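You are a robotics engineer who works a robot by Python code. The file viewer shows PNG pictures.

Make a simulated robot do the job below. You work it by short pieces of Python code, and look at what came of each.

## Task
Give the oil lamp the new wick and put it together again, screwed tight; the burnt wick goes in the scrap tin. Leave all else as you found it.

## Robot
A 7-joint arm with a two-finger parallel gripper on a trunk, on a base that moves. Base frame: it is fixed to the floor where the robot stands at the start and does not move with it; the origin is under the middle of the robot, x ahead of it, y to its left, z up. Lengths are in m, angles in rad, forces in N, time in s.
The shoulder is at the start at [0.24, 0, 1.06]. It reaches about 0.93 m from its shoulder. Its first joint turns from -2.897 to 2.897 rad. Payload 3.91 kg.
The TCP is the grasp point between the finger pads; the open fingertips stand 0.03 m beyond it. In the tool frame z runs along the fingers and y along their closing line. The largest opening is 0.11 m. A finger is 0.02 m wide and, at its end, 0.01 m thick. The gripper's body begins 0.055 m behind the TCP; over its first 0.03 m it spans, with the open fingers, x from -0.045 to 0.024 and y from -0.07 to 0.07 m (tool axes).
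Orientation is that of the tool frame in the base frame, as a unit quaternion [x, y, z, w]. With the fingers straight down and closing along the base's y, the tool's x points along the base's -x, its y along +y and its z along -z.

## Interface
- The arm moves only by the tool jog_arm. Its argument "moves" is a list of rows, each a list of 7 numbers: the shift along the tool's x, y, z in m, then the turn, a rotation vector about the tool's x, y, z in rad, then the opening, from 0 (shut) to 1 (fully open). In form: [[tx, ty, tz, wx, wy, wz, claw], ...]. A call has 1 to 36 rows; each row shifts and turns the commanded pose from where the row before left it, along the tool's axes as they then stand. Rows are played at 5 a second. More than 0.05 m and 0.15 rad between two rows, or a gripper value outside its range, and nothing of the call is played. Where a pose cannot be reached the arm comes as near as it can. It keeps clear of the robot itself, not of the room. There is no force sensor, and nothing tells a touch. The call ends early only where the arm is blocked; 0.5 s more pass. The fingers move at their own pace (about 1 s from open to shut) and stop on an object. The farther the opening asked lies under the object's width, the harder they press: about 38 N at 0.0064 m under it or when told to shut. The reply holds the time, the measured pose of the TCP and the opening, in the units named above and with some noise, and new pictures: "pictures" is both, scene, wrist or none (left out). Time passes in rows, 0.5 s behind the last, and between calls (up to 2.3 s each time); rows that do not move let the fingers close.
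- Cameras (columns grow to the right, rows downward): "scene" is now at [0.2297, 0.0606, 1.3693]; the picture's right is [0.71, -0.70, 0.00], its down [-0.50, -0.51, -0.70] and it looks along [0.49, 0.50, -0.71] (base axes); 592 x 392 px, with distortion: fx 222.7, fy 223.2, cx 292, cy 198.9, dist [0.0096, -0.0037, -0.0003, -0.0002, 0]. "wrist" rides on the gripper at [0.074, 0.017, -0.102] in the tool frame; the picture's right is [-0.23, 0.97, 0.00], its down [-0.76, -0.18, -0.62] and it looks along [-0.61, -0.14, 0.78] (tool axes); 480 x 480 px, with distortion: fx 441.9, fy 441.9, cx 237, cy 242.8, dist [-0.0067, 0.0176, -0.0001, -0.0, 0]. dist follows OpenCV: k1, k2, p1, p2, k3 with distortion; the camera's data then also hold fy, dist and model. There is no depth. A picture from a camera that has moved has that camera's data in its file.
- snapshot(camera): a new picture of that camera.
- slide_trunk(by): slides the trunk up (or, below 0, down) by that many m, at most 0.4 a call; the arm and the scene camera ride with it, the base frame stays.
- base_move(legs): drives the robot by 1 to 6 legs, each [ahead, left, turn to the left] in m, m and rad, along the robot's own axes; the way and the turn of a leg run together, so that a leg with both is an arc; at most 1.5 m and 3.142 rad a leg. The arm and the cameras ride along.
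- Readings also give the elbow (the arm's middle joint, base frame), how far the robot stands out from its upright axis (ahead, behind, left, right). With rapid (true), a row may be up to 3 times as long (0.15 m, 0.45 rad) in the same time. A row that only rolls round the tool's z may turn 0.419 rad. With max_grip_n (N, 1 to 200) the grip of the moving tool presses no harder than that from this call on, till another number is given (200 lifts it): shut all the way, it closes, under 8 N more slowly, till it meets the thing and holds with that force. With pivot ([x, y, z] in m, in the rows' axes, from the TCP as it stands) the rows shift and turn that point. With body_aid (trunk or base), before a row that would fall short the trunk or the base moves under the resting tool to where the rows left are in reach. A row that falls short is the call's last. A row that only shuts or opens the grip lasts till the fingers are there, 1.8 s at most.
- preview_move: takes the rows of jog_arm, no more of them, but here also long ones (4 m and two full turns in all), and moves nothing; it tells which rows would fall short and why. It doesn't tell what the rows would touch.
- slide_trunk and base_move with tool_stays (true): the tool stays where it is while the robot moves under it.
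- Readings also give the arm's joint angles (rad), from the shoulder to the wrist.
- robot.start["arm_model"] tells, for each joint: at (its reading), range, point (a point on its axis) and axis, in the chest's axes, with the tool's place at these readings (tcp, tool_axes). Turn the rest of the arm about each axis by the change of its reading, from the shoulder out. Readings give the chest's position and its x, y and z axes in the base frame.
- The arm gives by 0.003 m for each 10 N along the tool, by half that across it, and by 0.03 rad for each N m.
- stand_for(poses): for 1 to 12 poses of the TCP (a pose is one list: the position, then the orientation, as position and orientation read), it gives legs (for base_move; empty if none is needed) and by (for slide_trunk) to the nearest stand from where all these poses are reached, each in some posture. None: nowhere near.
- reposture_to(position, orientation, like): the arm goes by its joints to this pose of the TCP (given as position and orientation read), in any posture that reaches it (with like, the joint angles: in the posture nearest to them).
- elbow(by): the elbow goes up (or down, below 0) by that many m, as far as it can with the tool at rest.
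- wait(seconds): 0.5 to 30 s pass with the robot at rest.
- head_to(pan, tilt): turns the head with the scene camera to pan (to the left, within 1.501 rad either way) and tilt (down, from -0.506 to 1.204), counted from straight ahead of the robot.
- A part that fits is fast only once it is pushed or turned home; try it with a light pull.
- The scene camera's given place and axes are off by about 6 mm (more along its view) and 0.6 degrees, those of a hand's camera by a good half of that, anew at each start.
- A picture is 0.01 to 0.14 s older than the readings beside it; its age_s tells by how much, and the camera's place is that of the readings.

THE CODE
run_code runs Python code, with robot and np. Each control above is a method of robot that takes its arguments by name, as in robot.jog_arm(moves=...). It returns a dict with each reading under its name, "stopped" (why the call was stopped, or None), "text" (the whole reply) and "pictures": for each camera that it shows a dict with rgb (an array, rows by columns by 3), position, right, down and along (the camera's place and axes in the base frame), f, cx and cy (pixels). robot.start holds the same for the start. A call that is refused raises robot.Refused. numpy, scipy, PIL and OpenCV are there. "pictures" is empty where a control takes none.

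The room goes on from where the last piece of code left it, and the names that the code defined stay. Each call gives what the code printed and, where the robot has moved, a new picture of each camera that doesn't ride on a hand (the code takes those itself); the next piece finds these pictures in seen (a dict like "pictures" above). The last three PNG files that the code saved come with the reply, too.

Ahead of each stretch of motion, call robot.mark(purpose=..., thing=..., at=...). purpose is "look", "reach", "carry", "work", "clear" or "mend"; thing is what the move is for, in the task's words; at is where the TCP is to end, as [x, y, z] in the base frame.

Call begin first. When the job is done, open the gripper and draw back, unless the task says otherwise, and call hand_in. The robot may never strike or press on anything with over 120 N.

Request:
begin()

```text
The code runs in /workdir/runs/start0.
time_s: 0.0
position: [0.1884, 0.3605, 1.097]
orientation: [0.0, 1.0, 0.0, 0.0]
finger_gap: 0.1102
joint angles: [-0.579, 1.93, -1.089, 2.035, -1.019, 1.803, -0.372]
elbow: [0.5024, 0.2084, 1.2021]
trunk travel left (down, up): [-0.575, 0.107]
robot x, y, heading: [-0.0015, 0.0042, -0.003]
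stands out: [0.563, 0.34, 0.431, 0.34]
chest position: [0.1401, -0.0003, 1.0603]
chest axes: [[1.0, 0.0, 0.0], [0.0, 1.0, 0.0], [0.0, 0.0, 1.0]]
head pan, tilt: [0.792, 0.792]
at 0 s; pictures: scene
```

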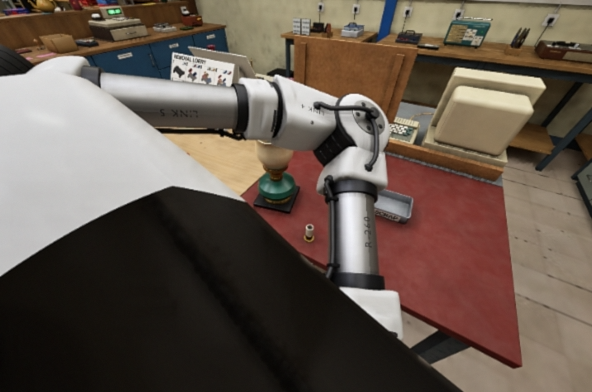

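```python
import numpy as np, cv2
from PIL import Image
s=robot.start
for k,v in s.items():
    if k!='pictures': print(k, v)
print(s['pictures'].keys())
for c in ['scene','wrist']:
    r=robot.snapshot(camera=c)
    p=r['pictures'][c]
    print({k:v for k,v in p.items() if k!='rgb'})
    Image.fromarray(p['rgb']).resize((p['rgb'].shape[1]*2,p['rgb'].shape[0]*2),Image.LANCZOS).save(c+'.png')
```

```text
stopped None
text time_s: 0.0
position: [0.1884, 0.3605, 1.097]
orientation: [0.0, 1.0, 0.0, 0.0]
finger_gap: 0.1102
joint angles: [-0.579, 1.93, -1.089, 2.035, -1.019, 1.803, -0.372]
elbow: [0.5024, 0.2084, 1.2021]
trunk travel left (down, up): [-0.575, 0.107]
robot x, y, heading: [-0.0015, 0.0042, -0.003]
stands out: [0.563, 0.34, 0.431, 0.34]
chest position: [0.1401, -0.0003, 1.0603]
chest axes: [[1.0, 0.0, 0.0], [0.0, 1.0, 0.0], [0.0, 0.0, 1.0]]
head pan, tilt: [0.792, 0.792]
time_s 0.0
position [0.1884, 0.3605, 1.097]
orientation [0.0, 1.0, 0.0, 0.0]
finger_gap 0.1102
joint angles [-0.579, 1.93, -1.089, 2.035, -1.019, 1.803, -0.372]
elbow [0.5024, 0.2084, 1.2021]
trunk travel left (down, up) [-0.575, 0.107]
robot x, y, heading [-0.0015, 0.0042, -0.003]
stands out [0.563, 0.34, 0.431, 0.34]
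chest position [0.1401, -0.0003, 1.0603]
chest axes [[1.0, 0.0, 0.0], [0.0, 1.0, 0.0], [0.0, 0.0, 1.0]]
head pan, tilt [0.792, 0.792]
arm_model {'at': [-0.57962, 1.93016, -1.08821, 2.0354, -1.01997, 1.80362, -0.37141], 'range': [[-2.86234, 2.86234], [-1.15192, 2.16421], [-2.56563, 2.56563], [0.03491, 2.56563], [-2.86234, 2.86234], [-2.00713, 2.00713], [-3.00197, 3.00197]], 'point': [[0.1, 0.0, 0.1], [0.1, 0.0, 0.0], [0.1846, 0.0554, 0.038], [0.36, 0.2076, 0.142], [0.2704, 0.2747, 0.1865], [0.0485, 0.3611, 0.243], [0.0485, 0.3611, 0.173]], 'axis': [[0.0, 0.0, -1.0], [0.5477, -0.8367, 0.0], [0.7832, 0.5127, 0.3518], [-0.0066, -0.5589, 0.8292], [-0.9068, 0.3529, 0.2307], [-0.3627, -0.9319, 0.0002], [-0.0001, -0.0002, -1.0]], 'slides': [False, False, False, False, False, False, False], 'tcp': [0.0484, 0.3611, 0.038], 'tool_axes': [[-1.0, -0.0003, 0.0001], [-0.0003, 1.0, -0.0002], [-0.0001, -0.0002, -1.0]]}
dict_keys(['scene', 'wrist'])
{'position': array([0.2297, 0.0606, 1.3693]), 'right': array([ 0.7125, -0.7016,  0.    ]), 'down': array([-0.4997, -0.5075, -0.702 ]), 'along': array([ 0.4925,  0.5002, -0.7122]), 'f': 222.7, 'cx': 292.0, 'cy': 198.9, 'fy': 223.2, 'dist': array([ 0.0096, -0.0037, -0.0003, -0.0002,  0.    ]), 'model': 'radial', 'age_s': 0.044}
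{'position': array([0.1145, 0.3784, 1.1999]), 'right': array([2.259e-01, 9.741e-01, 6.000e-04]), 'down': array([ 0.7607, -0.1767,  0.6244]), 'along': array([ 0.6084, -0.1406, -0.781 ]), 'f': 441.9, 'cx': 237.0, 'cy': 242.8, 'fy': 441.9, 'dist': array([-0.0067,  0.0176, -0.0001, -0.    ,  0.    ]), 'model': 'radial', 'age_s': 0.046}
at 0 s; pictures: scene.png, wrist.png
```

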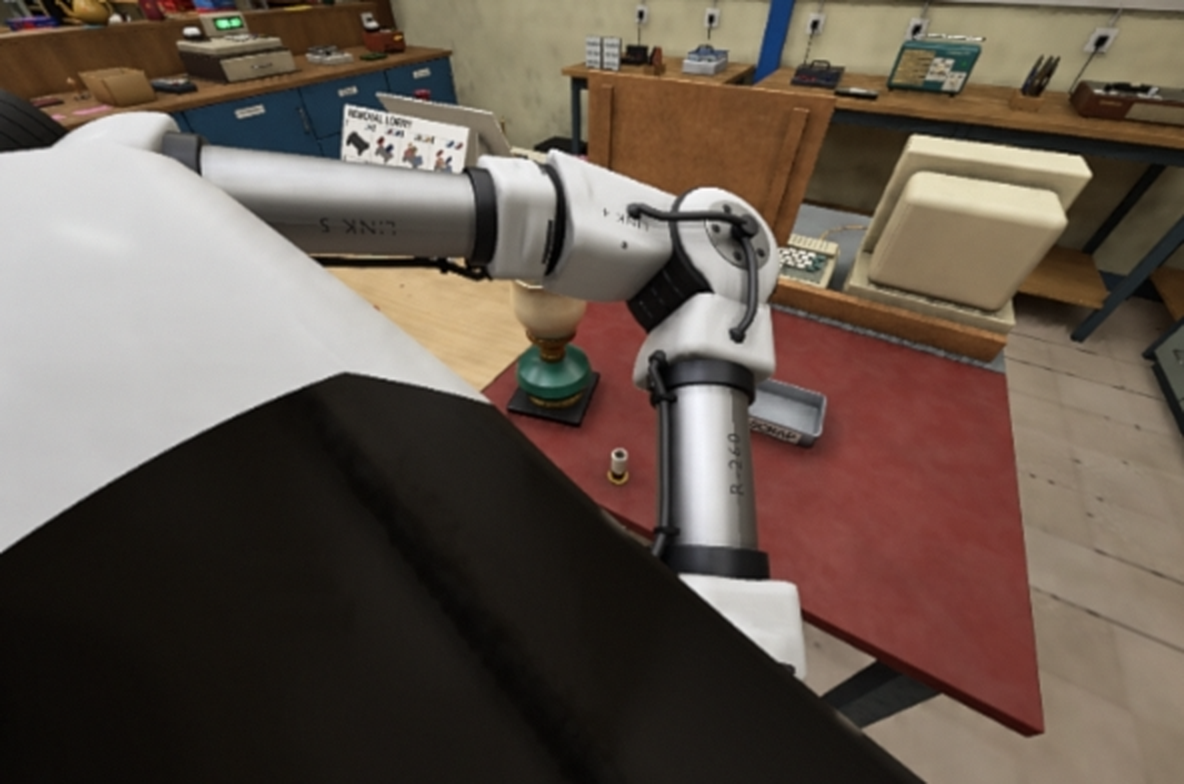

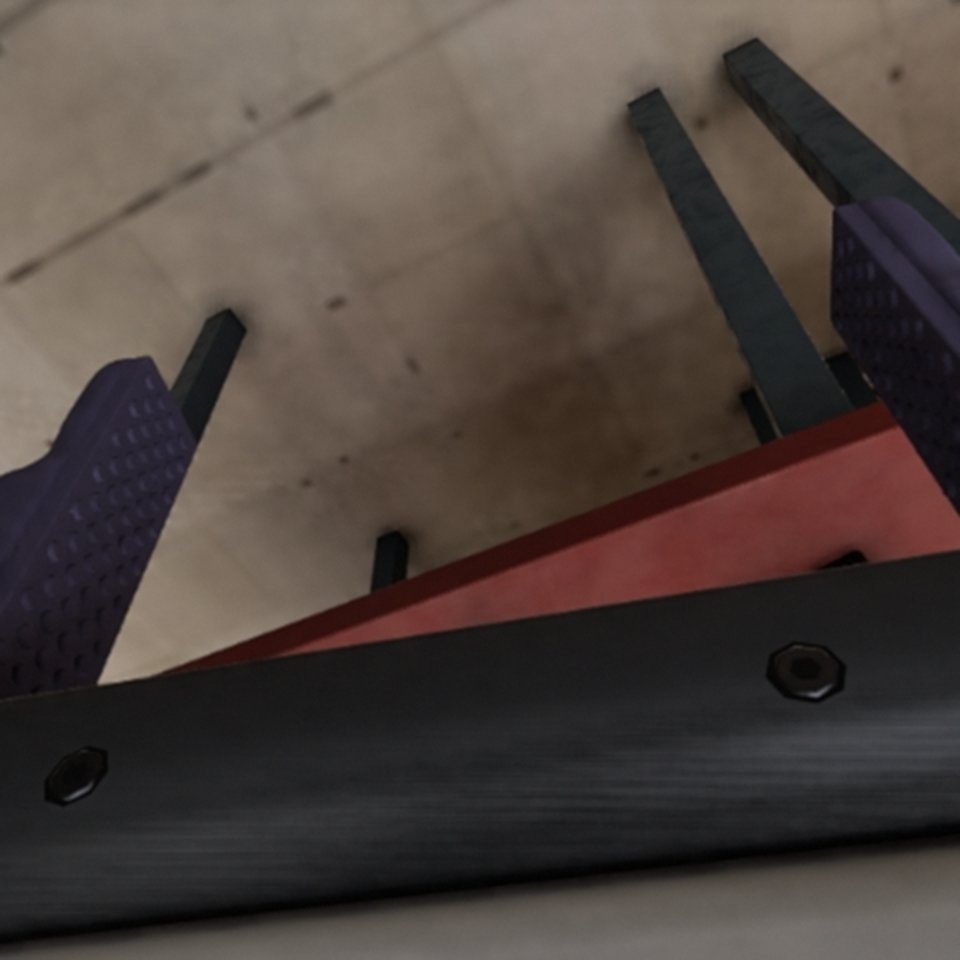

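```python
from scipy.spatial.transform import Rotation as Rot
def zoom(p,box,sc,name,grid=0):
    x0,y0,x1,y1=box
    im=Image.fromarray(p['rgb']).crop(box).resize(((x1-x0)*sc,(y1-y0)*sc),Image.BICUBIC)
    if grid:
        from PIL import ImageDraw
        d=ImageDraw.Draw(im)
        for x in range((x0//grid+1)*grid,x1,grid):
            X=(x-x0+0.5)*sc; d.line([(X,0),(X,8)],fill=(0,255,255)); d.text((X+2,8),str(x),fill=(0,255,255))
        for y in range((y0//grid+1)*grid,y1,grid):
            Y=(y-y0+0.5)*sc; d.line([(0,Y),(8,Y)],fill=(0,255,255)); d.text((10,Y-4),str(y),fill=(0,255,255))
    im.save(name)
def Kof(p): return np.array([[p['f'],0,p['cx']],[0,p.get('fy',p['f']),p['cy']],[0,0,1.]])
def Rof(p): return np.array([p['right'],p['down'],p['along']]).T
def ray(p,u,v):
    n=cv2.undistortPoints(np.array([[[u,v]]],float),Kof(p),np.array(p['dist'],float))[0,0]
    d=Rof(p)@np.array([n[0],n[1],1.]); return np.array(p['position']),d/np.linalg.norm(d)
def onz(p,u,v,z):
    o,d=ray(p,u,v); return o+d*(z-o[2])/d[2]
def proj(p,X):
    X=np.atleast_2d(np.array(X,float)); c=(X-np.array(p['position']))@Rof(p)
    uv,_=cv2.projectPoints(c,np.zeros(3),np.zeros(3),Kof(p),np.array(p['dist'],float)); return uv[:,0,:]
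def tri(obs):
    A=np.zeros((3,3));b=np.zeros(3)
    for p,u,v in obs:
        o,d=ray(p,u,v);M=np.eye(3)-np.outer(d,d);A+=M;b+=M@o
    X=np.linalg.solve(A,b); return X,[ (proj(p,X)[0]-[u,v]).round(1) for p,u,v in obs]
def stack(cam,n=6):
    ps=[robot.snapshot(camera=cam)['pictures'][cam] for i in range(n)]
    p=dict(ps[-1]); p['rgb']=np.mean([q['rgb'].astype(float) for q in ps],0).round().astype(np.uint8)
    p['position']=np.mean([q['position'] for q in ps],0)
    return p
S0=stack('scene'); W0=stack('wrist',2)
zoom(S0,(230,110,430,260),6,'z.png',10)
for z in [0.7,0.75,0.8]:
    print(z,[onz(S0,*uv,z).round(3) for uv in [(309,240),(277,203),(521,366),(395,210)]])
    print('  edge', onz(S0,521,365,z), onz(S0,402,305,z), onz(W0,440,215,z), onz(W0,160,322,z))
```

```text
0.7 [array([0.592, 0.342, 0.7  ]), array([0.632, 0.557, 0.7  ]), array([ 0.69 , -0.262,  0.7  ]), array([0.943, 0.196, 0.7  ])]
  edge [ 0.69214998 -0.26194116  0.7       ] [0.61819065 0.00560839 0.7       ] [0.51951408 0.57242828 0.7       ] [0.64149487 0.12284076 0.7       ]
0.75 [array([0.564, 0.321, 0.75 ]), array([0.602, 0.52 , 0.75 ]), array([ 0.655, -0.238,  0.75 ]), array([0.89 , 0.186, 0.75 ])]
  edge [ 0.6576027  -0.23784575  0.75      ] [0.58916849 0.00971653 0.75      ] [0.47900457 0.55302157 0.75      ] [0.58878484 0.1484018  0.75      ]
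0.8 [array([0.537, 0.3  , 0.8  ]), array([0.571, 0.483, 0.8  ]), array([ 0.621, -0.214,  0.8  ]), array([0.837, 0.176, 0.8  ])]
  edge [ 0.62305541 -0.21375034  0.8       ] [0.56014633 0.01382468 0.8       ] [0.43849506 0.53361486 0.8       ] [0.53607481 0.17396284 0.8       ]
at 0 s; pictures: z.png
```

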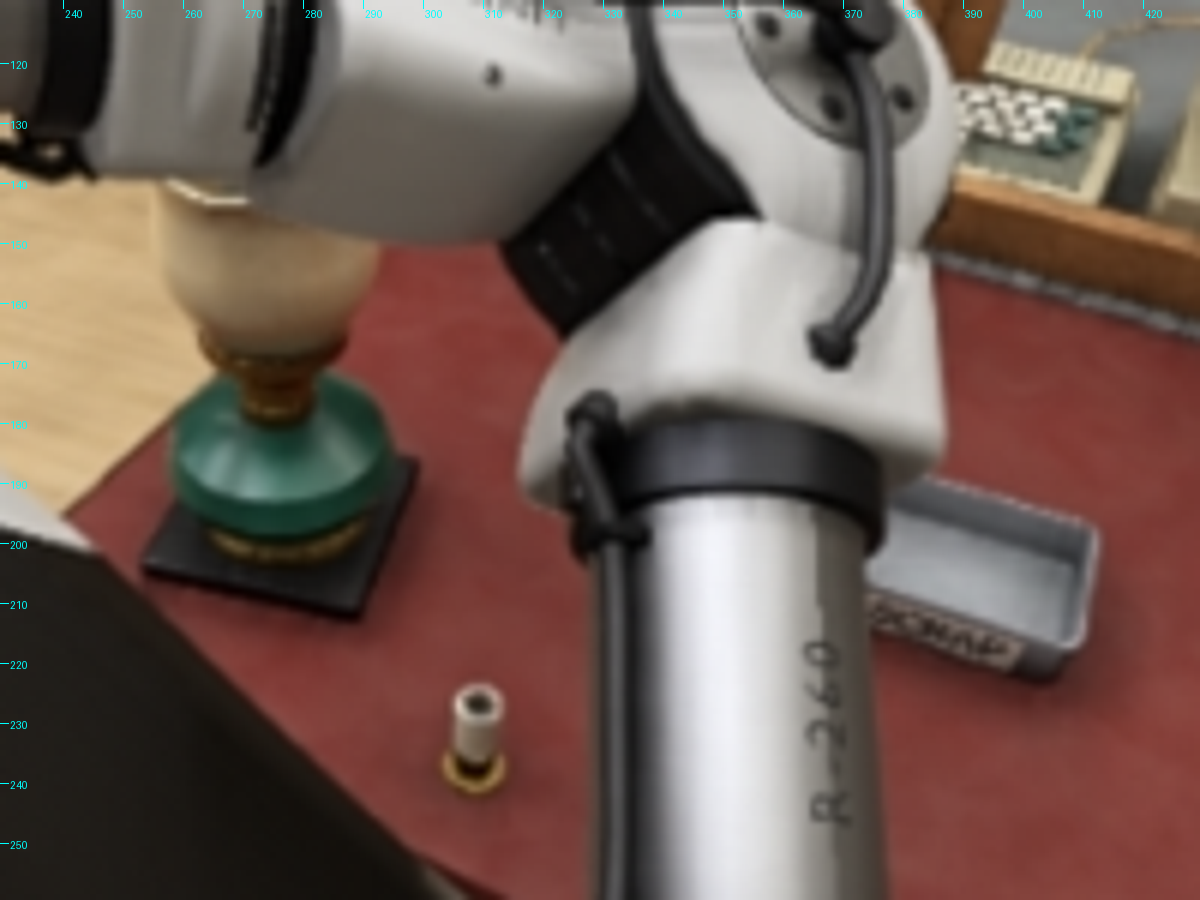

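```python
zoom(S0,(290,230,560,392),4,'z.png',10)
zoom(W0,(60,180,480,360),3,'w.png',20)
AM=robot.start['arm_model']
def fk(q,chest=None,full=False):
    T=np.eye(4); pts=[]
    for i in range(7):
        a=np.array(AM['axis'][i]);a/=np.linalg.norm(a);p=np.array(AM['point'][i])
        pts.append(T[:3,:3]@p+T[:3,3])
        R=Rot.from_rotvec(a*(q[i]-AM['at'][i])).as_matrix()
        M=np.eye(4);M[:3,:3]=R;M[:3,3]=p-R@p
        T=T@M
    pos=T[:3,:3]@np.array(AM['tcp'])+T[:3,3]; R=T[:3,:3]@np.array(AM['tool_axes']).T
    if chest is not None:
        cp,cR=chest
        pos=cR@pos+cp;R=cR@R;pts=[cR@p+cp for p in pts]
    return (pos,R,np.array(pts)) if full else (pos,R)
print(fk([0]*7,full=True))
for z in [0.8,0.82,0.84,0.86,0.88]:
    a,b=onz(S0,521,365,z), onz(S0,402,305,z); c,d=onz(W0,440,215,z), onz(W0,160,322,z)
    n=np.array([-(d-c)[1],(d-c)[0],0]);n/=np.linalg.norm(n)
    print(z,(a-c)@n,(b-c)@n, onz(S0,309,238,z),onz(S0,277,200,z))
```

```text
(array([ 1.00069086e-01,  9.80641954e-05, -9.24950998e-01]), array([[-1.00000004e+00, -8.77039257e-05,  1.03716961e-04],
       [-8.77218850e-05,  1.00000006e+00,  1.96859172e-05],
       [-1.03778690e-04,  1.96468216e-05, -1.00000002e+00]]), array([[ 1.00000000e-01,  0.00000000e+00,  1.00000000e-01],
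       [ 1.00000000e-01,  0.00000000e+00,  0.00000000e+00],
       [ 1.00008996e-01,  1.77594363e-05, -1.08029253e-01],
       [ 1.35353514e-01,  8.11948241e-06, -3.60014898e-01],
       [ 1.00135882e-01,  1.93341263e-05, -4.75212720e-01],
       [ 1.00132873e-01,  5.14245874e-05, -7.19950986e-01],
       [ 1.00141579e-01,  6.83882338e-05, -7.89950984e-01]]))
0.8 -0.01757715351977702 -0.018700622301793226 [0.54283015 0.30447242 0.8       ] [0.58134603 0.49410247 0.8       ]
0.82 -0.010719057173221845 -0.011803057527976127 [0.53182961 0.29590497 0.82      ] [0.5689924  0.47887316 0.82      ]
0.84 -0.0038609608266669945 -0.0049054927541590755 [0.52082908 0.28733752 0.84      ] [0.55663877 0.46364384 0.84      ]
0.86 0.0029971355198878894 0.001992072019657982 [0.50982855 0.27877007 0.86      ] [0.54428515 0.44841453 0.86      ]
0.88 0.009855231866442958 0.008889636793475134 [0.49882802 0.27020262 0.88      ] [0.53193152 0.43318521 0.88      ]
at 0 s; pictures: z.png, w.png
```

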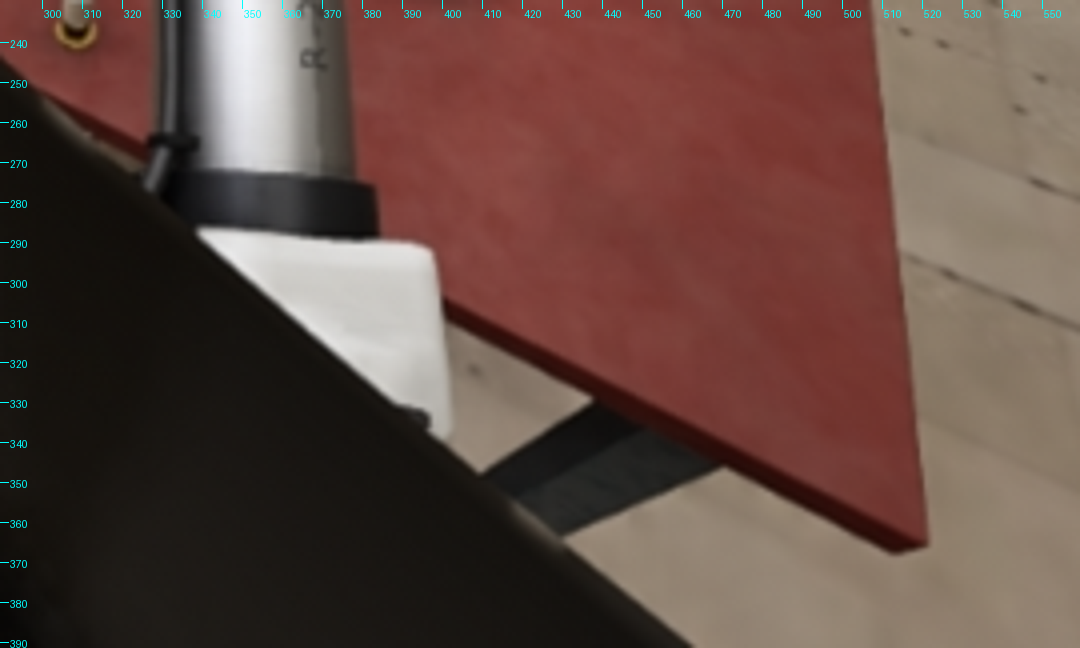

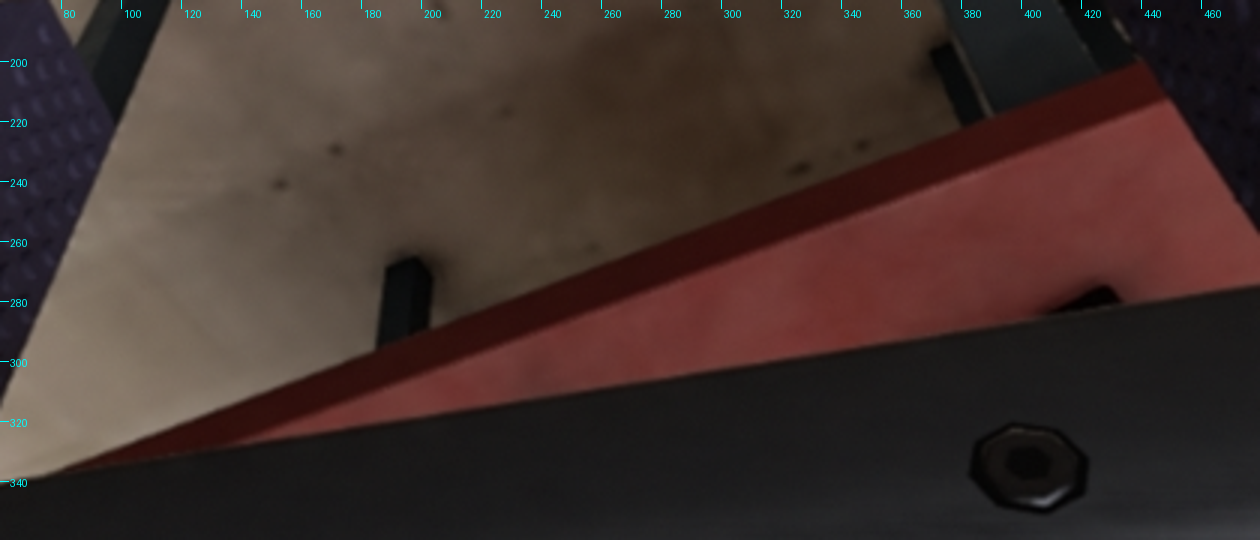

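```python
print(tri([(S0,253,204),(W0,429,275)]))
for uv in [(253,203),(289,211),(299,186)]: print(onz(S0,*uv,0.86))
c=(onz(S0,253,203,0.86)+onz(S0,299,186,0.86))/2; print(c)
for z in [0.86,0.9,0.93,0.96,1.0,1.03,1.06,1.09,1.12]:
    print(z,proj(S0,[c[0],c[1],z]).round(1), proj(S0,[c[0]-0.03*0.63,c[1]-0.03*0.78,z]).round(1))
zoom(S0,(240,120,320,220),10,'z.png',10)
```

```text
(array([0.49299925, 0.51202923, 0.8333134 ]), [array([-0. , -0.4]), array([-0.9, -0.8])])
[0.48157128 0.49165252 0.86      ]
[0.53912104 0.38789176 0.86      ]
[0.64204477 0.44542123 0.86      ]
[0.56180803 0.46853688 0.86      ]
0.86 [[276.9 194.2]] [[277.4 200.7]]
0.9 [[276.3 185.1]] [[276.7 191.6]]
0.93 [[275.8 177.7]] [[276.3 184.3]]
0.96 [[275.2 169.9]] [[275.7 176.4]]
1.0 [[274.5 158.6]] [[275. 165.]]
1.03 [[273.9 149.5]] [[274.3 155.8]]
1.06 [[273.2 139.7]] [[273.7 145.9]]
1.09 [[272.5 129.1]] [[272.9 135.2]]
1.12 [[271.7 117.7]] [[272.2 123.6]]
at 0 s; pictures: z.png
```

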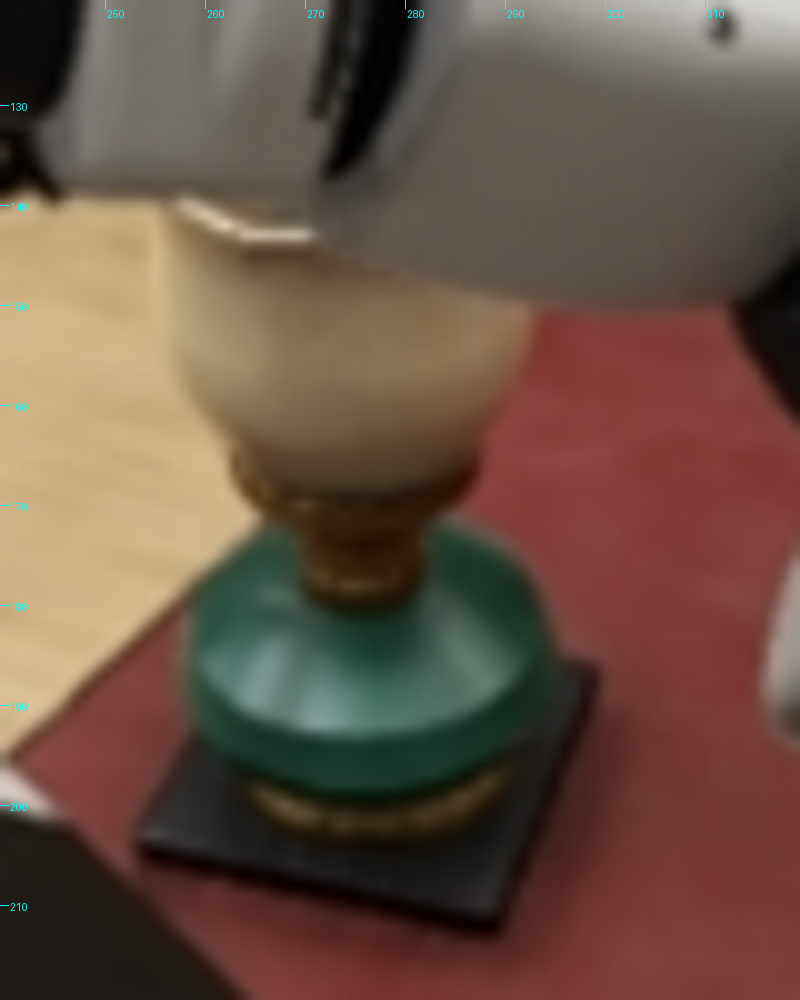

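```python
from scipy.spatial.transform import Slerp
R0=Rot.from_quat([0,1,0,0])
def Ry(yaw,tilt=0,tax=None):
    R=Rot.from_euler('z',yaw)*R0
    return R
class St: pass
st=St(); st.p=np.array(s['position']); st.R=Rot.from_quat(s['orientation']); st.c=1.0; st.last=s
def rows_from(poses,p=None,R=None):
    p=st.p if p is None else p; R=st.R if R is None else R
    rows=[]
    for (p1,R1,c) in poses:
        rows.append([*R.inv().apply(np.array(p1)-p),*(R.inv()*R1).as_rotvec(),float(np.clip(c,0,1))])
        p,R=np.array(p1),R1
    return [[float(x) for x in r] for r in rows]
def path(wps,v=0.04,w=0.13,blend=0.03,ease=True,start=None):
    # wps: (pos,R,claw); smooth polyline with rounded corners
    s0=start or (st.p,st.R,st.c)
    P=[np.array(s0[0],float)];Rs=[s0[1]];C=[s0[2]]
    for a in wps:
        P.append(np.array(a[0],float));Rs.append(a[1] if a[1] is not None else Rs[-1]);C.append(a[2] if a[2] is not None else C[-1])
    P=np.array(P)
    T=[0]
    for i in range(1,len(P)):
        T.append(T[-1]+max(np.linalg.norm(P[i]-P[i-1])/v,(Rs[i-1].inv()*Rs[i]).magnitude()/w,1e-3))
    T=np.array(T); L=T[-1]
    sl=Slerp(T,Rot.concatenate(Rs))
    def pos(t):
        h=min(blend/v,t,L-t)
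        tt=np.linspace(t-h,t+h,21)
        return np.array([np.interp(tt,T,P[:,k]).mean() for k in range(3)])
    if ease:
        n=int(np.ceil(L+1.5)); 
        sp=np.minimum(1,np.minimum((np.arange(n)+0.75)/2.0,(n-np.arange(n)-0.25)/2.0))
        while sp.sum()<L:
            n+=1; sp=np.minimum(1,np.minimum((np.arange(n)+0.75)/2.0,(n-np.arange(n)-0.25)/2.0))
        ts=np.cumsum(sp)/sp.sum()*L
    else:
        n=int(np.ceil(L)); ts=np.arange(1,n+1)/n*L
    ts=np.clip(ts,0,L)
    return [(pos(t),sl(t),float(np.interp(t,T,C))) for t in ts]
def show(r):
    print('t',r.get('time_s'),'stopped',r.get('stopped'),'pos',r['position'],'cmd',st.p.round(4),'gap',r['finger_gap'])
    print('  q',r['joint angles'],'elbow',r['elbow'],'rot err',(Rot.from_quat(r['orientation'])*st.R.inv()).as_rotvec().round(4),'chest',r['chest position'])
def play(poses,pictures=None,**kw):
    i=0
    while i<len(poses):
        ch=poses[i:i+36]; i+=36
        a=dict(moves=rows_from(ch),**kw)
        if pictures and i>=len(poses): a['pictures']=pictures
        r=robot.jog_arm(**a); st.last=r
        st.p,st.R,st.c=np.array(ch[-1][0]),ch[-1][1],ch[-1][2]
        show(r)
        if r['stopped']:
            print(r['text']); st.p=np.array(r['position']); st.R=Rot.from_quat(r['orientation']); break
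    return r
def prev(poses):
    r=robot.preview_move(moves=rows_from(poses)); print(r['text']); return r
ps=path([([0.27,0.40,1.21],R0,1),([0.42,0.46,1.24],R0,1)])
print(len(ps)); r=prev(ps); print(r.keys())
```

```text
10
would fall short: row 10 (row 10: joint 2, 6 at its end (1 is at the shoulder); short by 0.007 m and 0.0 rad; the last pose is in reach with the trunk moved by 0.05 m; with body_aid the robot looks for a place from which the rows are in reach)
dict_keys(['stopped', 'text', 'would fall short', 'pictures'])
at 0 s; pictures: scene
```

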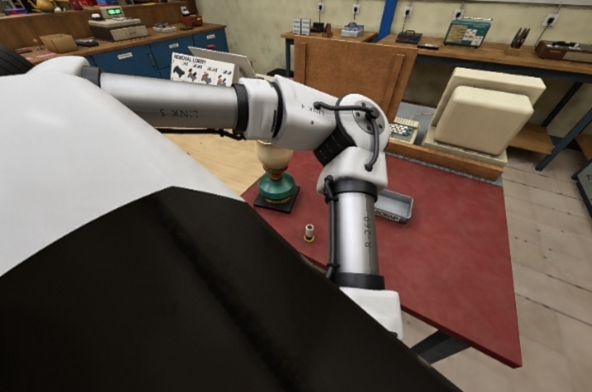

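```python
robot.mark(purpose='reach',thing='lamp shade',at=[0.42,0.46,1.24])
r=robot.slide_trunk(by=0.10); print(r['text'])
st.p=st.p+[0,0,0.10]
ps=path([([0.42,0.46,1.24],R0,1)])
r=prev(ps)
if not r['would fall short']:
    r=play(ps)
S1=stack('scene'); W1=stack('wrist',3)
zoom(S1,(0,0,592,392),2,'s.png',50); zoom(W1,(0,0,480,480),2,'w.png',40)
```

```text
time_s: 1.8
position: [0.1883, 0.3611, 1.1966]
orientation: [0.0, 1.0, 0.0, 0.0]
finger_gap: 0.1102
joint angles: [-0.579, 1.934, -1.087, 2.032, -1.016, 1.805, -0.374]
elbow: [0.5004, 0.2049, 1.301]
trunk travel left (down, up): [-0.675, 0.007]
robot x, y, heading: [-0.0015, 0.0042, -0.003]
stands out: [0.563, 0.34, 0.431, 0.34]
chest position: [0.1398, 0.0007, 1.1557]
chest axes: [[1.0, 0.0, -0.0002], [0.0, 1.0, 0.0], [0.0002, 0.0, 1.0]]
head pan, tilt: [0.792, 0.792]
every row is in reach
Traceback (most recent call last):
  File "code6", line 7, in <module>
    if not r['would fall short']:
           ~^^^^^^^^^^^^^^^^^^^^
KeyError: 'would fall short'
at 2 s; pictures: scene
```

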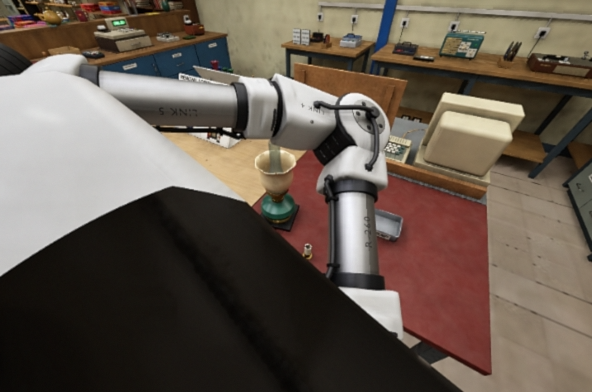

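```python
S1=stack('scene')
zoom(S1,(230,120,350,280),7,'z.png',10)
print(tri([(S0,309,227),(S1,307.5,246)]))
for z in [0.86,0.9,0.93,0.96,1.0,1.03,1.06,1.09,1.12,1.15,1.18]:
    print(z,proj(S1,[c[0],c[1],z]).round(1))
```

```text
(array([0.53561419, 0.30209322, 0.86363124]), [array([0.1, 0. ]), array([-0.1,  0. ])])
0.86 [[278.2 213.7]]
0.9 [[277.7 206.1]]
0.93 [[277.2 200. ]]
0.96 [[276.8 193.6]]
1.0 [[276.2 184.4]]
1.03 [[275.7 177. ]]
1.06 [[275.2 169.2]]
1.09 [[274.6 160.8]]
1.12 [[274.  151.8]]
1.15 [[273.3 142.1]]
1.18 [[272.6 131.8]]
at 2 s; pictures: z.png
```

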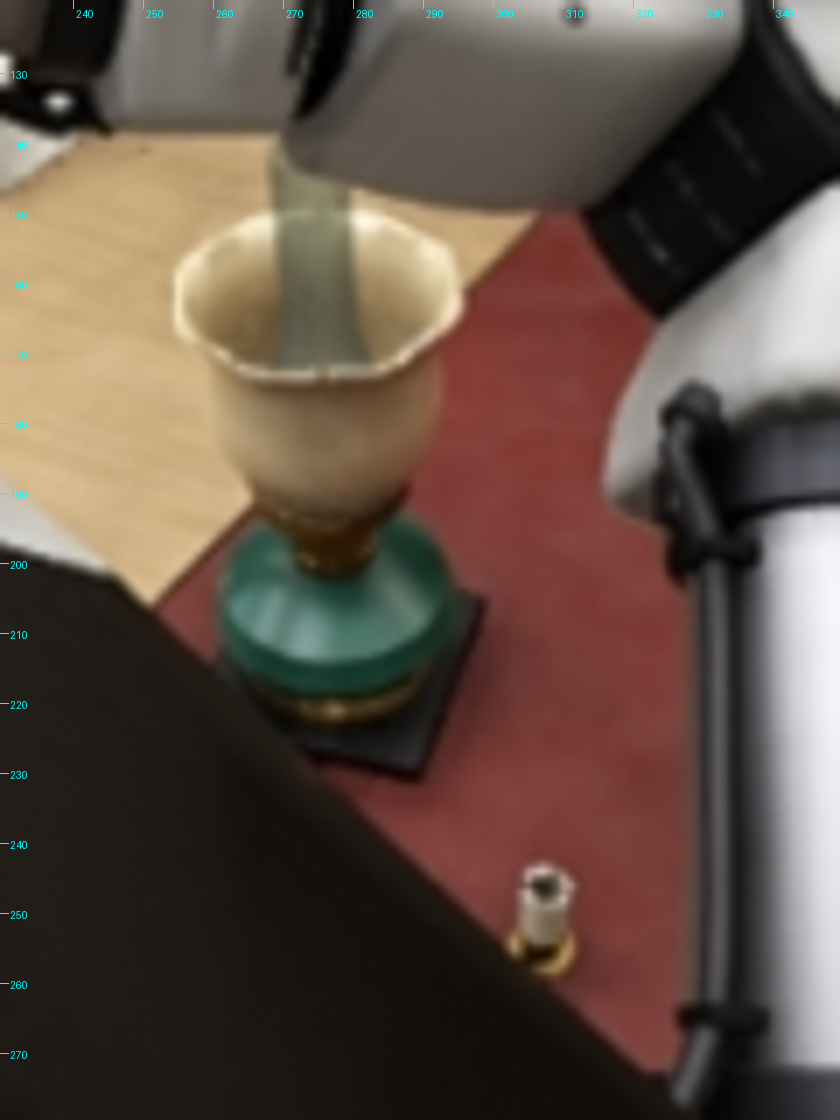

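```python
robot.mark(purpose='reach',thing='lamp chimney',at=[0.43,0.46,1.24])
ps=path([([0.43,0.46,1.24],R0,1)])
r=play(ps)
S2=stack('scene'); W2=stack('wrist',3)
zoom(S2,(200,80,420,290),5,'s.png',10); zoom(W2,(0,0,480,480),2,'w.png',40)
```

```text
t 4.0 stopped None pos [0.4314, 0.4596, 1.2419] cmd [0.43 0.46 1.24] gap 0.1102
  q [-0.353, 1.944, -1.199, 1.501, -1.196, 1.943, -1.145] elbow [0.5389, 0.143, 1.303] rot err [0.    0.002 0.002] chest [0.1401, -0.0002, 1.1607]
at 4 s; pictures: scene, s.png, w.png
```

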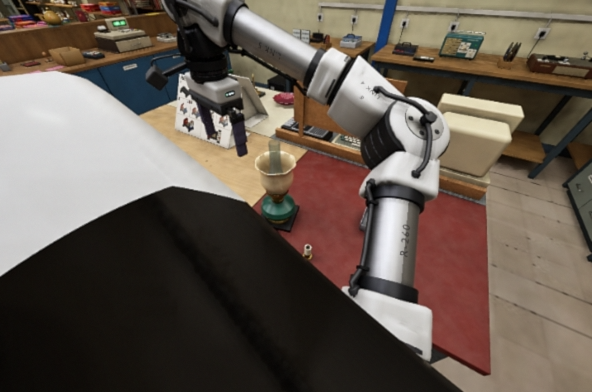

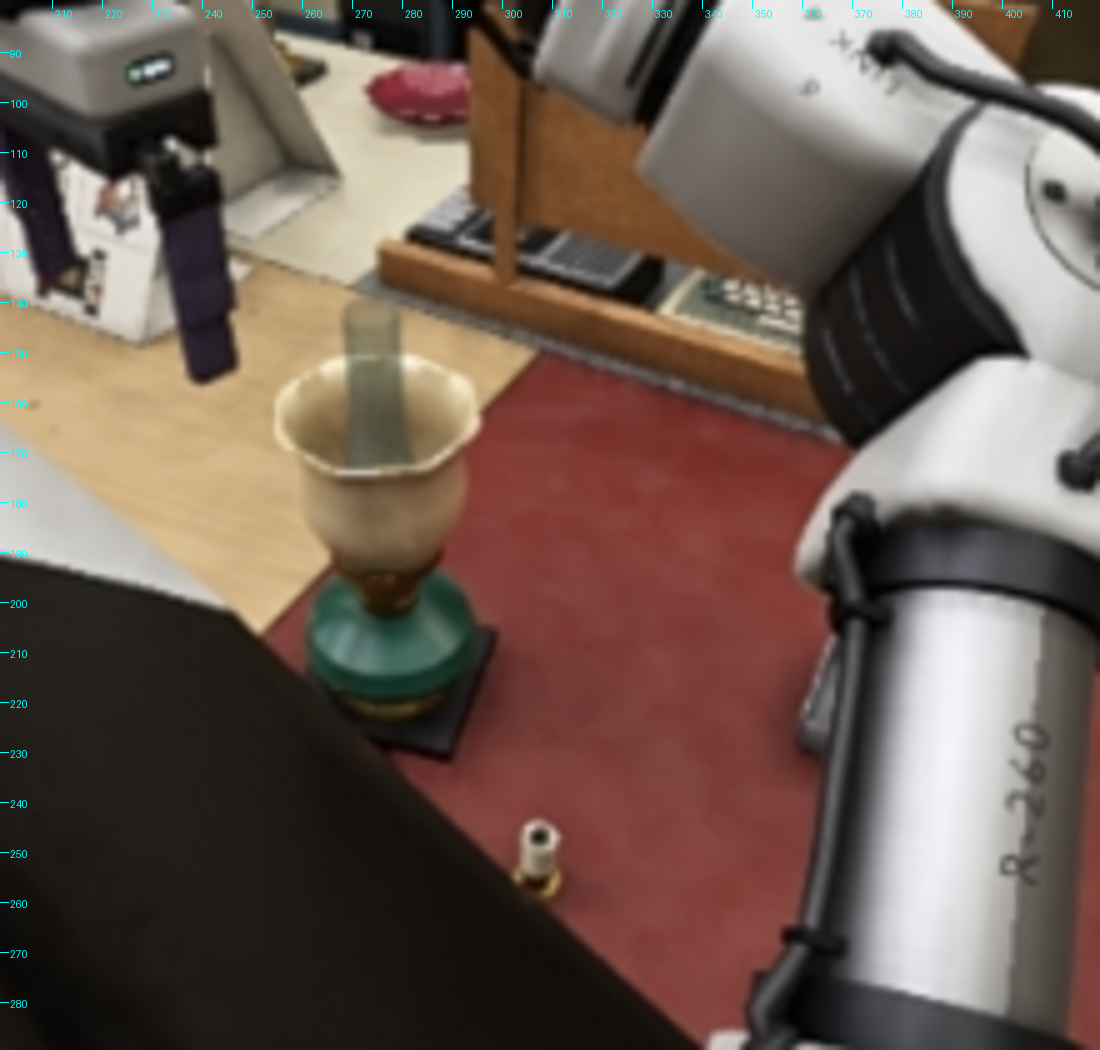

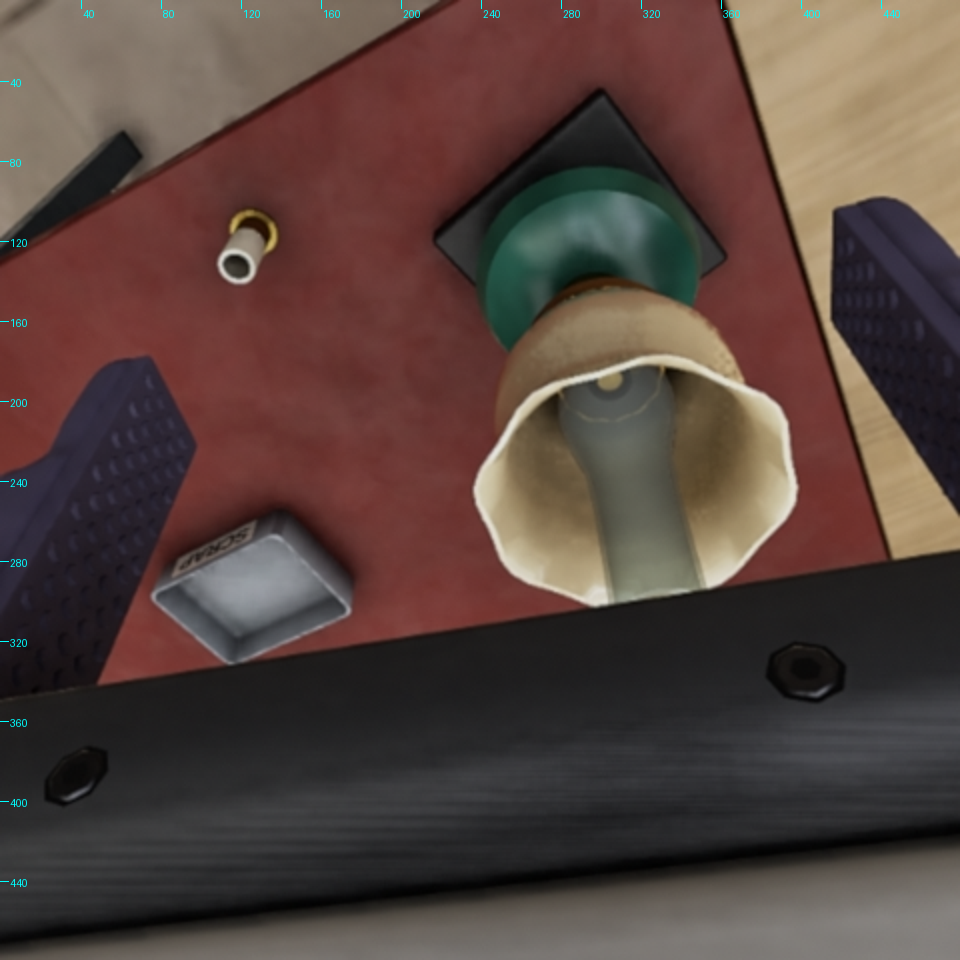

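```python
W2=stack('wrist',8)
zoom(W2,(205,30,415,310),4,'w.png',20)
zoom(W2,(95,90,155,150),12,'w2.png',10)
zoom(S2,(245,132,320,265),8,'s.png',10)
```

```text
at 4 s; pictures: w.png, w2.png, s.png
```

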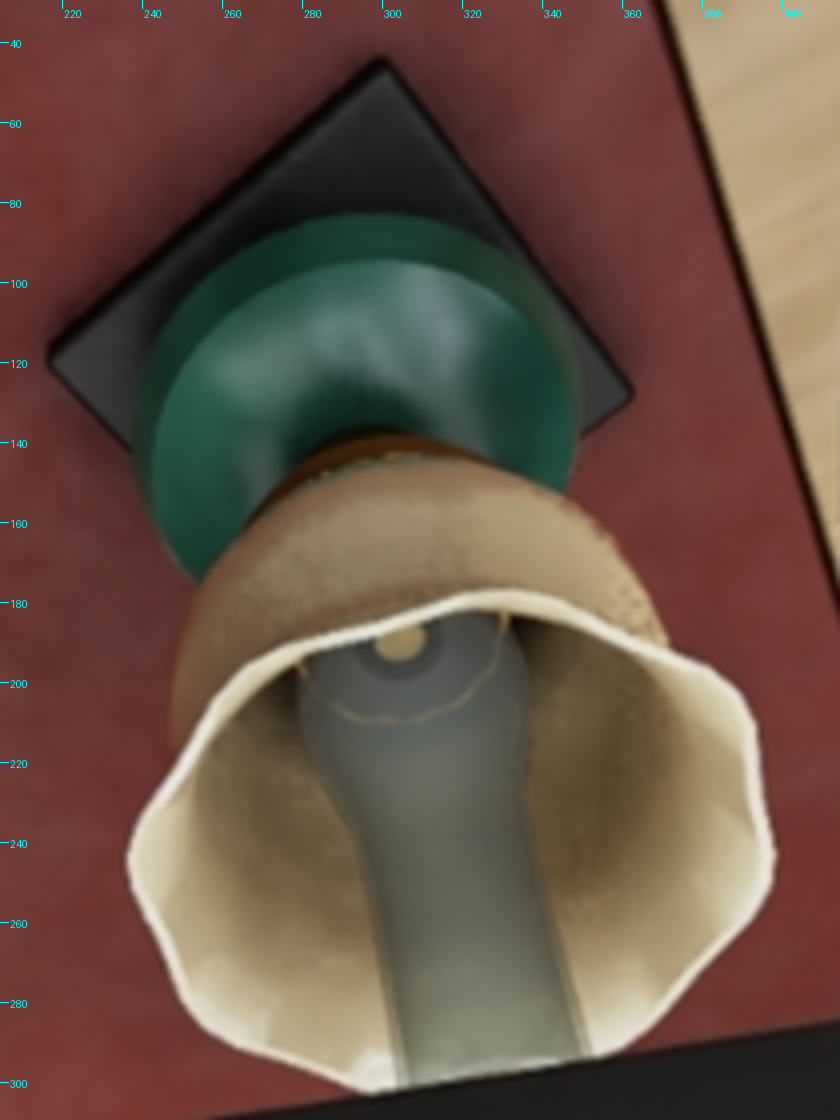

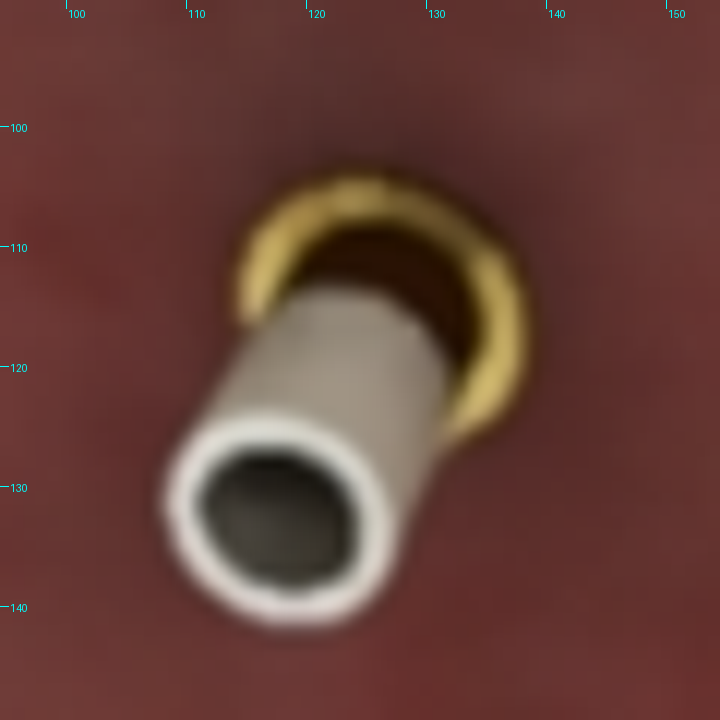

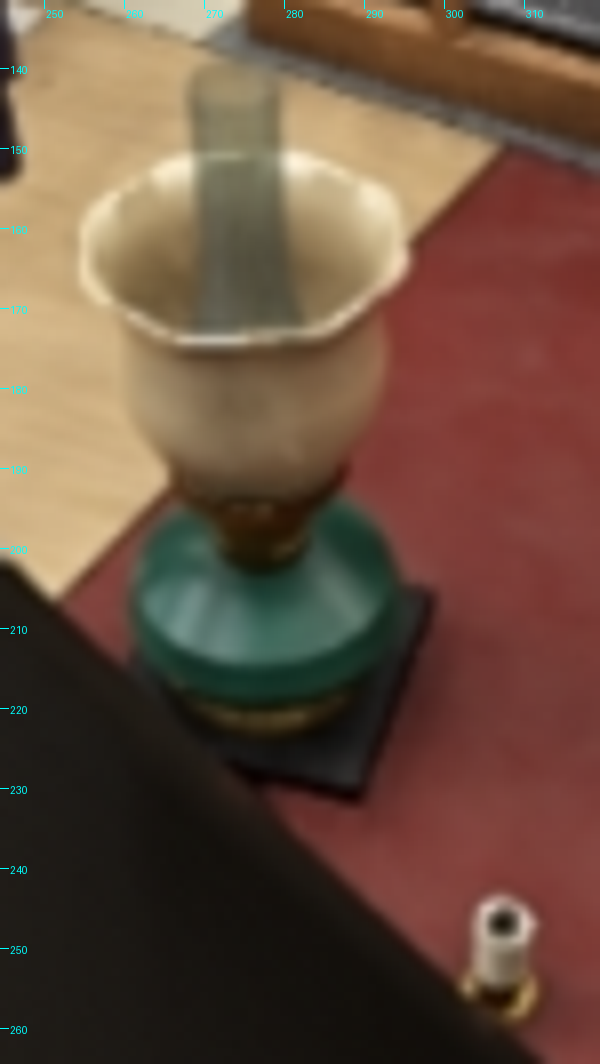

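```python
print('wick top',tri([(W2,118,132.8),(S2,307.4,246.7),(S0,309.2,227)]))
print('wick base',tri([(W2,126.3,115.7),(S2,307,254.7),(S0,308.5,237.3)]))
print('plate1',tri([(W2,217,120),(S2,289.3,229.7),(S0,289,210.7)]))
print('plate2',tri([(W2,300,46),(S0,253,203.3),(W0,429,277)]))
print('rim',tri([(W2,317,241),(S2,275,162)]))
print('font',tri([(W2,294.5,143),(S2,277.5,204),(S0,276.3,183)]))
print(W2['position'],W2['along'],S2['position'])
```

```text
wick top (array([0.5321791 , 0.29738145, 0.87368126]), [array([-0.2, -3.5]), array([ 0.5, -0.3]), array([ 0.5, -0.5])])
wick base (array([0.53277291, 0.29697548, 0.82468511]), [array([-0.1, -2.9]), array([ 0.3, -0.1]), array([ 0.5, -0.6])])
plate1 (array([0.55785477, 0.40505906, 0.83473843]), [array([-0.1, -3.8]), array([ 0.5, -0.4]), array([ 0.5, -0.4])])
plate2 (array([0.4983584 , 0.51388178, 0.83236745]), [array([-0. , -3.4]), array([ 1. , -0.6]), array([ 0.4, -0.2])])
rim (array([0.58107522, 0.48935406, 1.06970357]), [array([-0.2, -1.7]), array([ 0.3, -0.4])])
font (array([0.58250881, 0.49024134, 0.88446362]), [array([ 0. , -4.9]), array([ 0.6, -0.5]), array([ 0.5, -0.5])])
[0.3576 0.4767 1.3444] [ 0.6064 -0.141  -0.7826] [0.2297 0.0605 1.4699]
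at 4 s; pictures: none, as the robot has not moved
```

```python
def tool_of(p):
    pass
def grab(cam,n=6):
    rs=[robot.snapshot(camera=cam) for i in range(n)]
    ps=[r['pictures'][cam] for r in rs]
    p=dict(ps[-1]); p['rgb']=np.mean([q['rgb'].astype(float) for q in ps],0).round().astype(np.uint8)
    for k in ['position','right','down','along']: p[k]=np.mean([q[k] for q in ps],0)
    p['sd']=np.std([q['position'] for q in ps],0); p['cam']=cam
    return p
r=robot.snapshot(camera='wrist'); print(r['text'], r.keys())
W2=grab('wrist',8); print(W2['position'],W2['sd'])
robot.mark(purpose='reach',thing='lamp chimney',at=[0.52,0.48,1.21])
r=play(path([([0.52,0.48,1.21],R0,0.75)]))
W3=grab('wrist',8); S3=grab('scene'); print(W3['position'],W3['sd'])
zoom(W3,(0,0,480,480),2,'w.png',40)
```

```text
taken dict_keys(['stopped', 'text', 'taken', 'pictures'])
[0.3576 0.4767 1.3444] [5.55111512e-17 5.55111512e-17 0.00000000e+00]
t 5.3 stopped None pos [0.5201, 0.4815, 1.2113] cmd [0.52 0.48 1.21] gap 0.082
  q [-0.335, 1.929, -1.325, 1.309, -1.267, 1.89, -1.405] elbow [0.5424, 0.1432, 1.2943] rot err [-0.002  0.006  0.002] chest [0.1411, 0.0007, 1.1589]
[0.4466 0.499  1.312 ] [5.55111512e-17 5.55111512e-17 0.00000000e+00]
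at 5 s; pictures: scene, w.png
```

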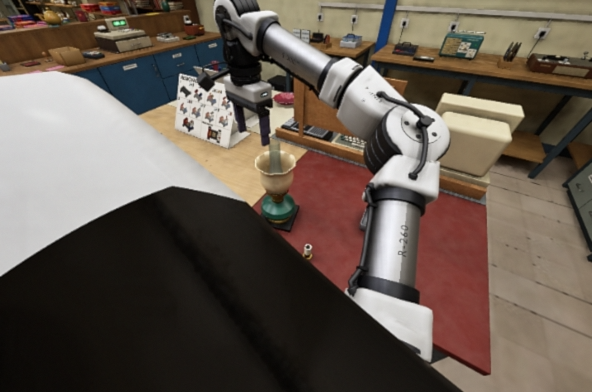

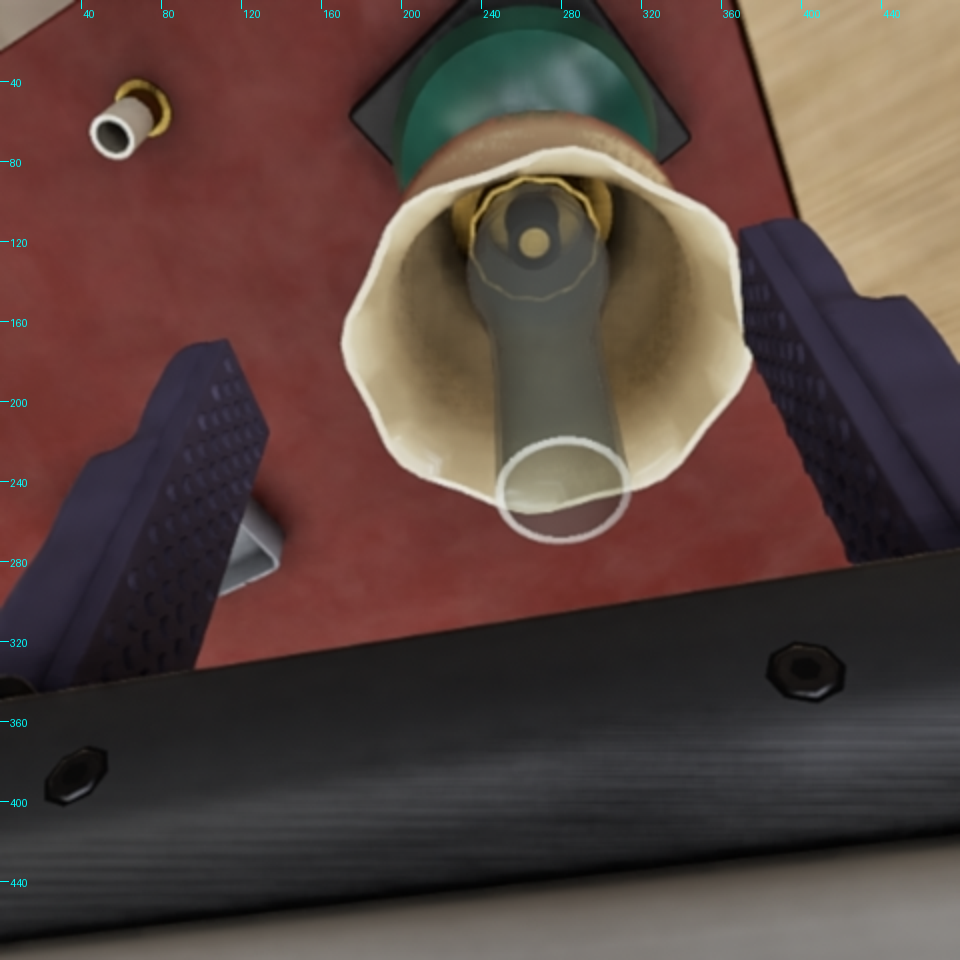

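```python
zoom(W3,(160,30,390,290),4,'w.png',20)
zoom(W3,(35,30,95,90),12,'w2.png',10)
zoom(W3,(220,75,320,165),10,'w3.png',10)
print(r['text'])
print('wick top',tri([(W2,118,132.8),(W3,55.5,67.3)]))
print('plate1',tri([(W2,217,120),(W3,175,58)]))
print('plate3',tri([(W2,362,127.5),(W3,344,68)]))
print('post',tri([(W2,304.2,189.3),(W3,266.5,120.7)]))
print('chim top',tri([(S2,273.7,142.5),(W3,281,244)]))
```

```text
time_s: 5.3
position: [0.5201, 0.4815, 1.2113]
orientation: [-0.001, 1.0, -0.001, -0.003]
finger_gap: 0.082
joint angles: [-0.335, 1.929, -1.325, 1.309, -1.267, 1.89, -1.405]
elbow: [0.5424, 0.1432, 1.2943]
joints allow a turn about the tool's z of: [4.363, -1.571]
trunk travel left (down, up): [-0.675, 0.007]
robot x, y, heading: [-0.0015, 0.0042, -0.003]
stands out: [0.614, 0.34, 0.538, 0.34]
chest position: [0.1411, 0.0007, 1.1589]
chest axes: [[1.0, 0.0, -0.0001], [0.0, 1.0, -0.0001], [0.0001, 0.0001, 1.0]]
head pan, tilt: [0.792, 0.792]
wick top (array([0.53375947, 0.29888261, 0.87927008]), [array([ 0.5, -0.4]), array([-0.6,  0.6])])
plate1 (array([0.56085772, 0.4047938 , 0.83852943]), [array([ 0.2, -0.1]), array([-0.3,  0.2])])
plate3 (array([0.61044416, 0.57357518, 0.83691432]), [array([-0. ,  0.1]), array([-0.,  0.])])
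post (array([0.58343597, 0.48865045, 0.99078671]), [array([ 0.3, -0.1]), array([-0.3,  0.2])])
chim top (array([0.58256772, 0.48907161, 1.13728992]), [array([ 0.7, -0.9]), array([-0.3, -6.5])])
at 5 s; pictures: w.png, w2.png, w3.png
```

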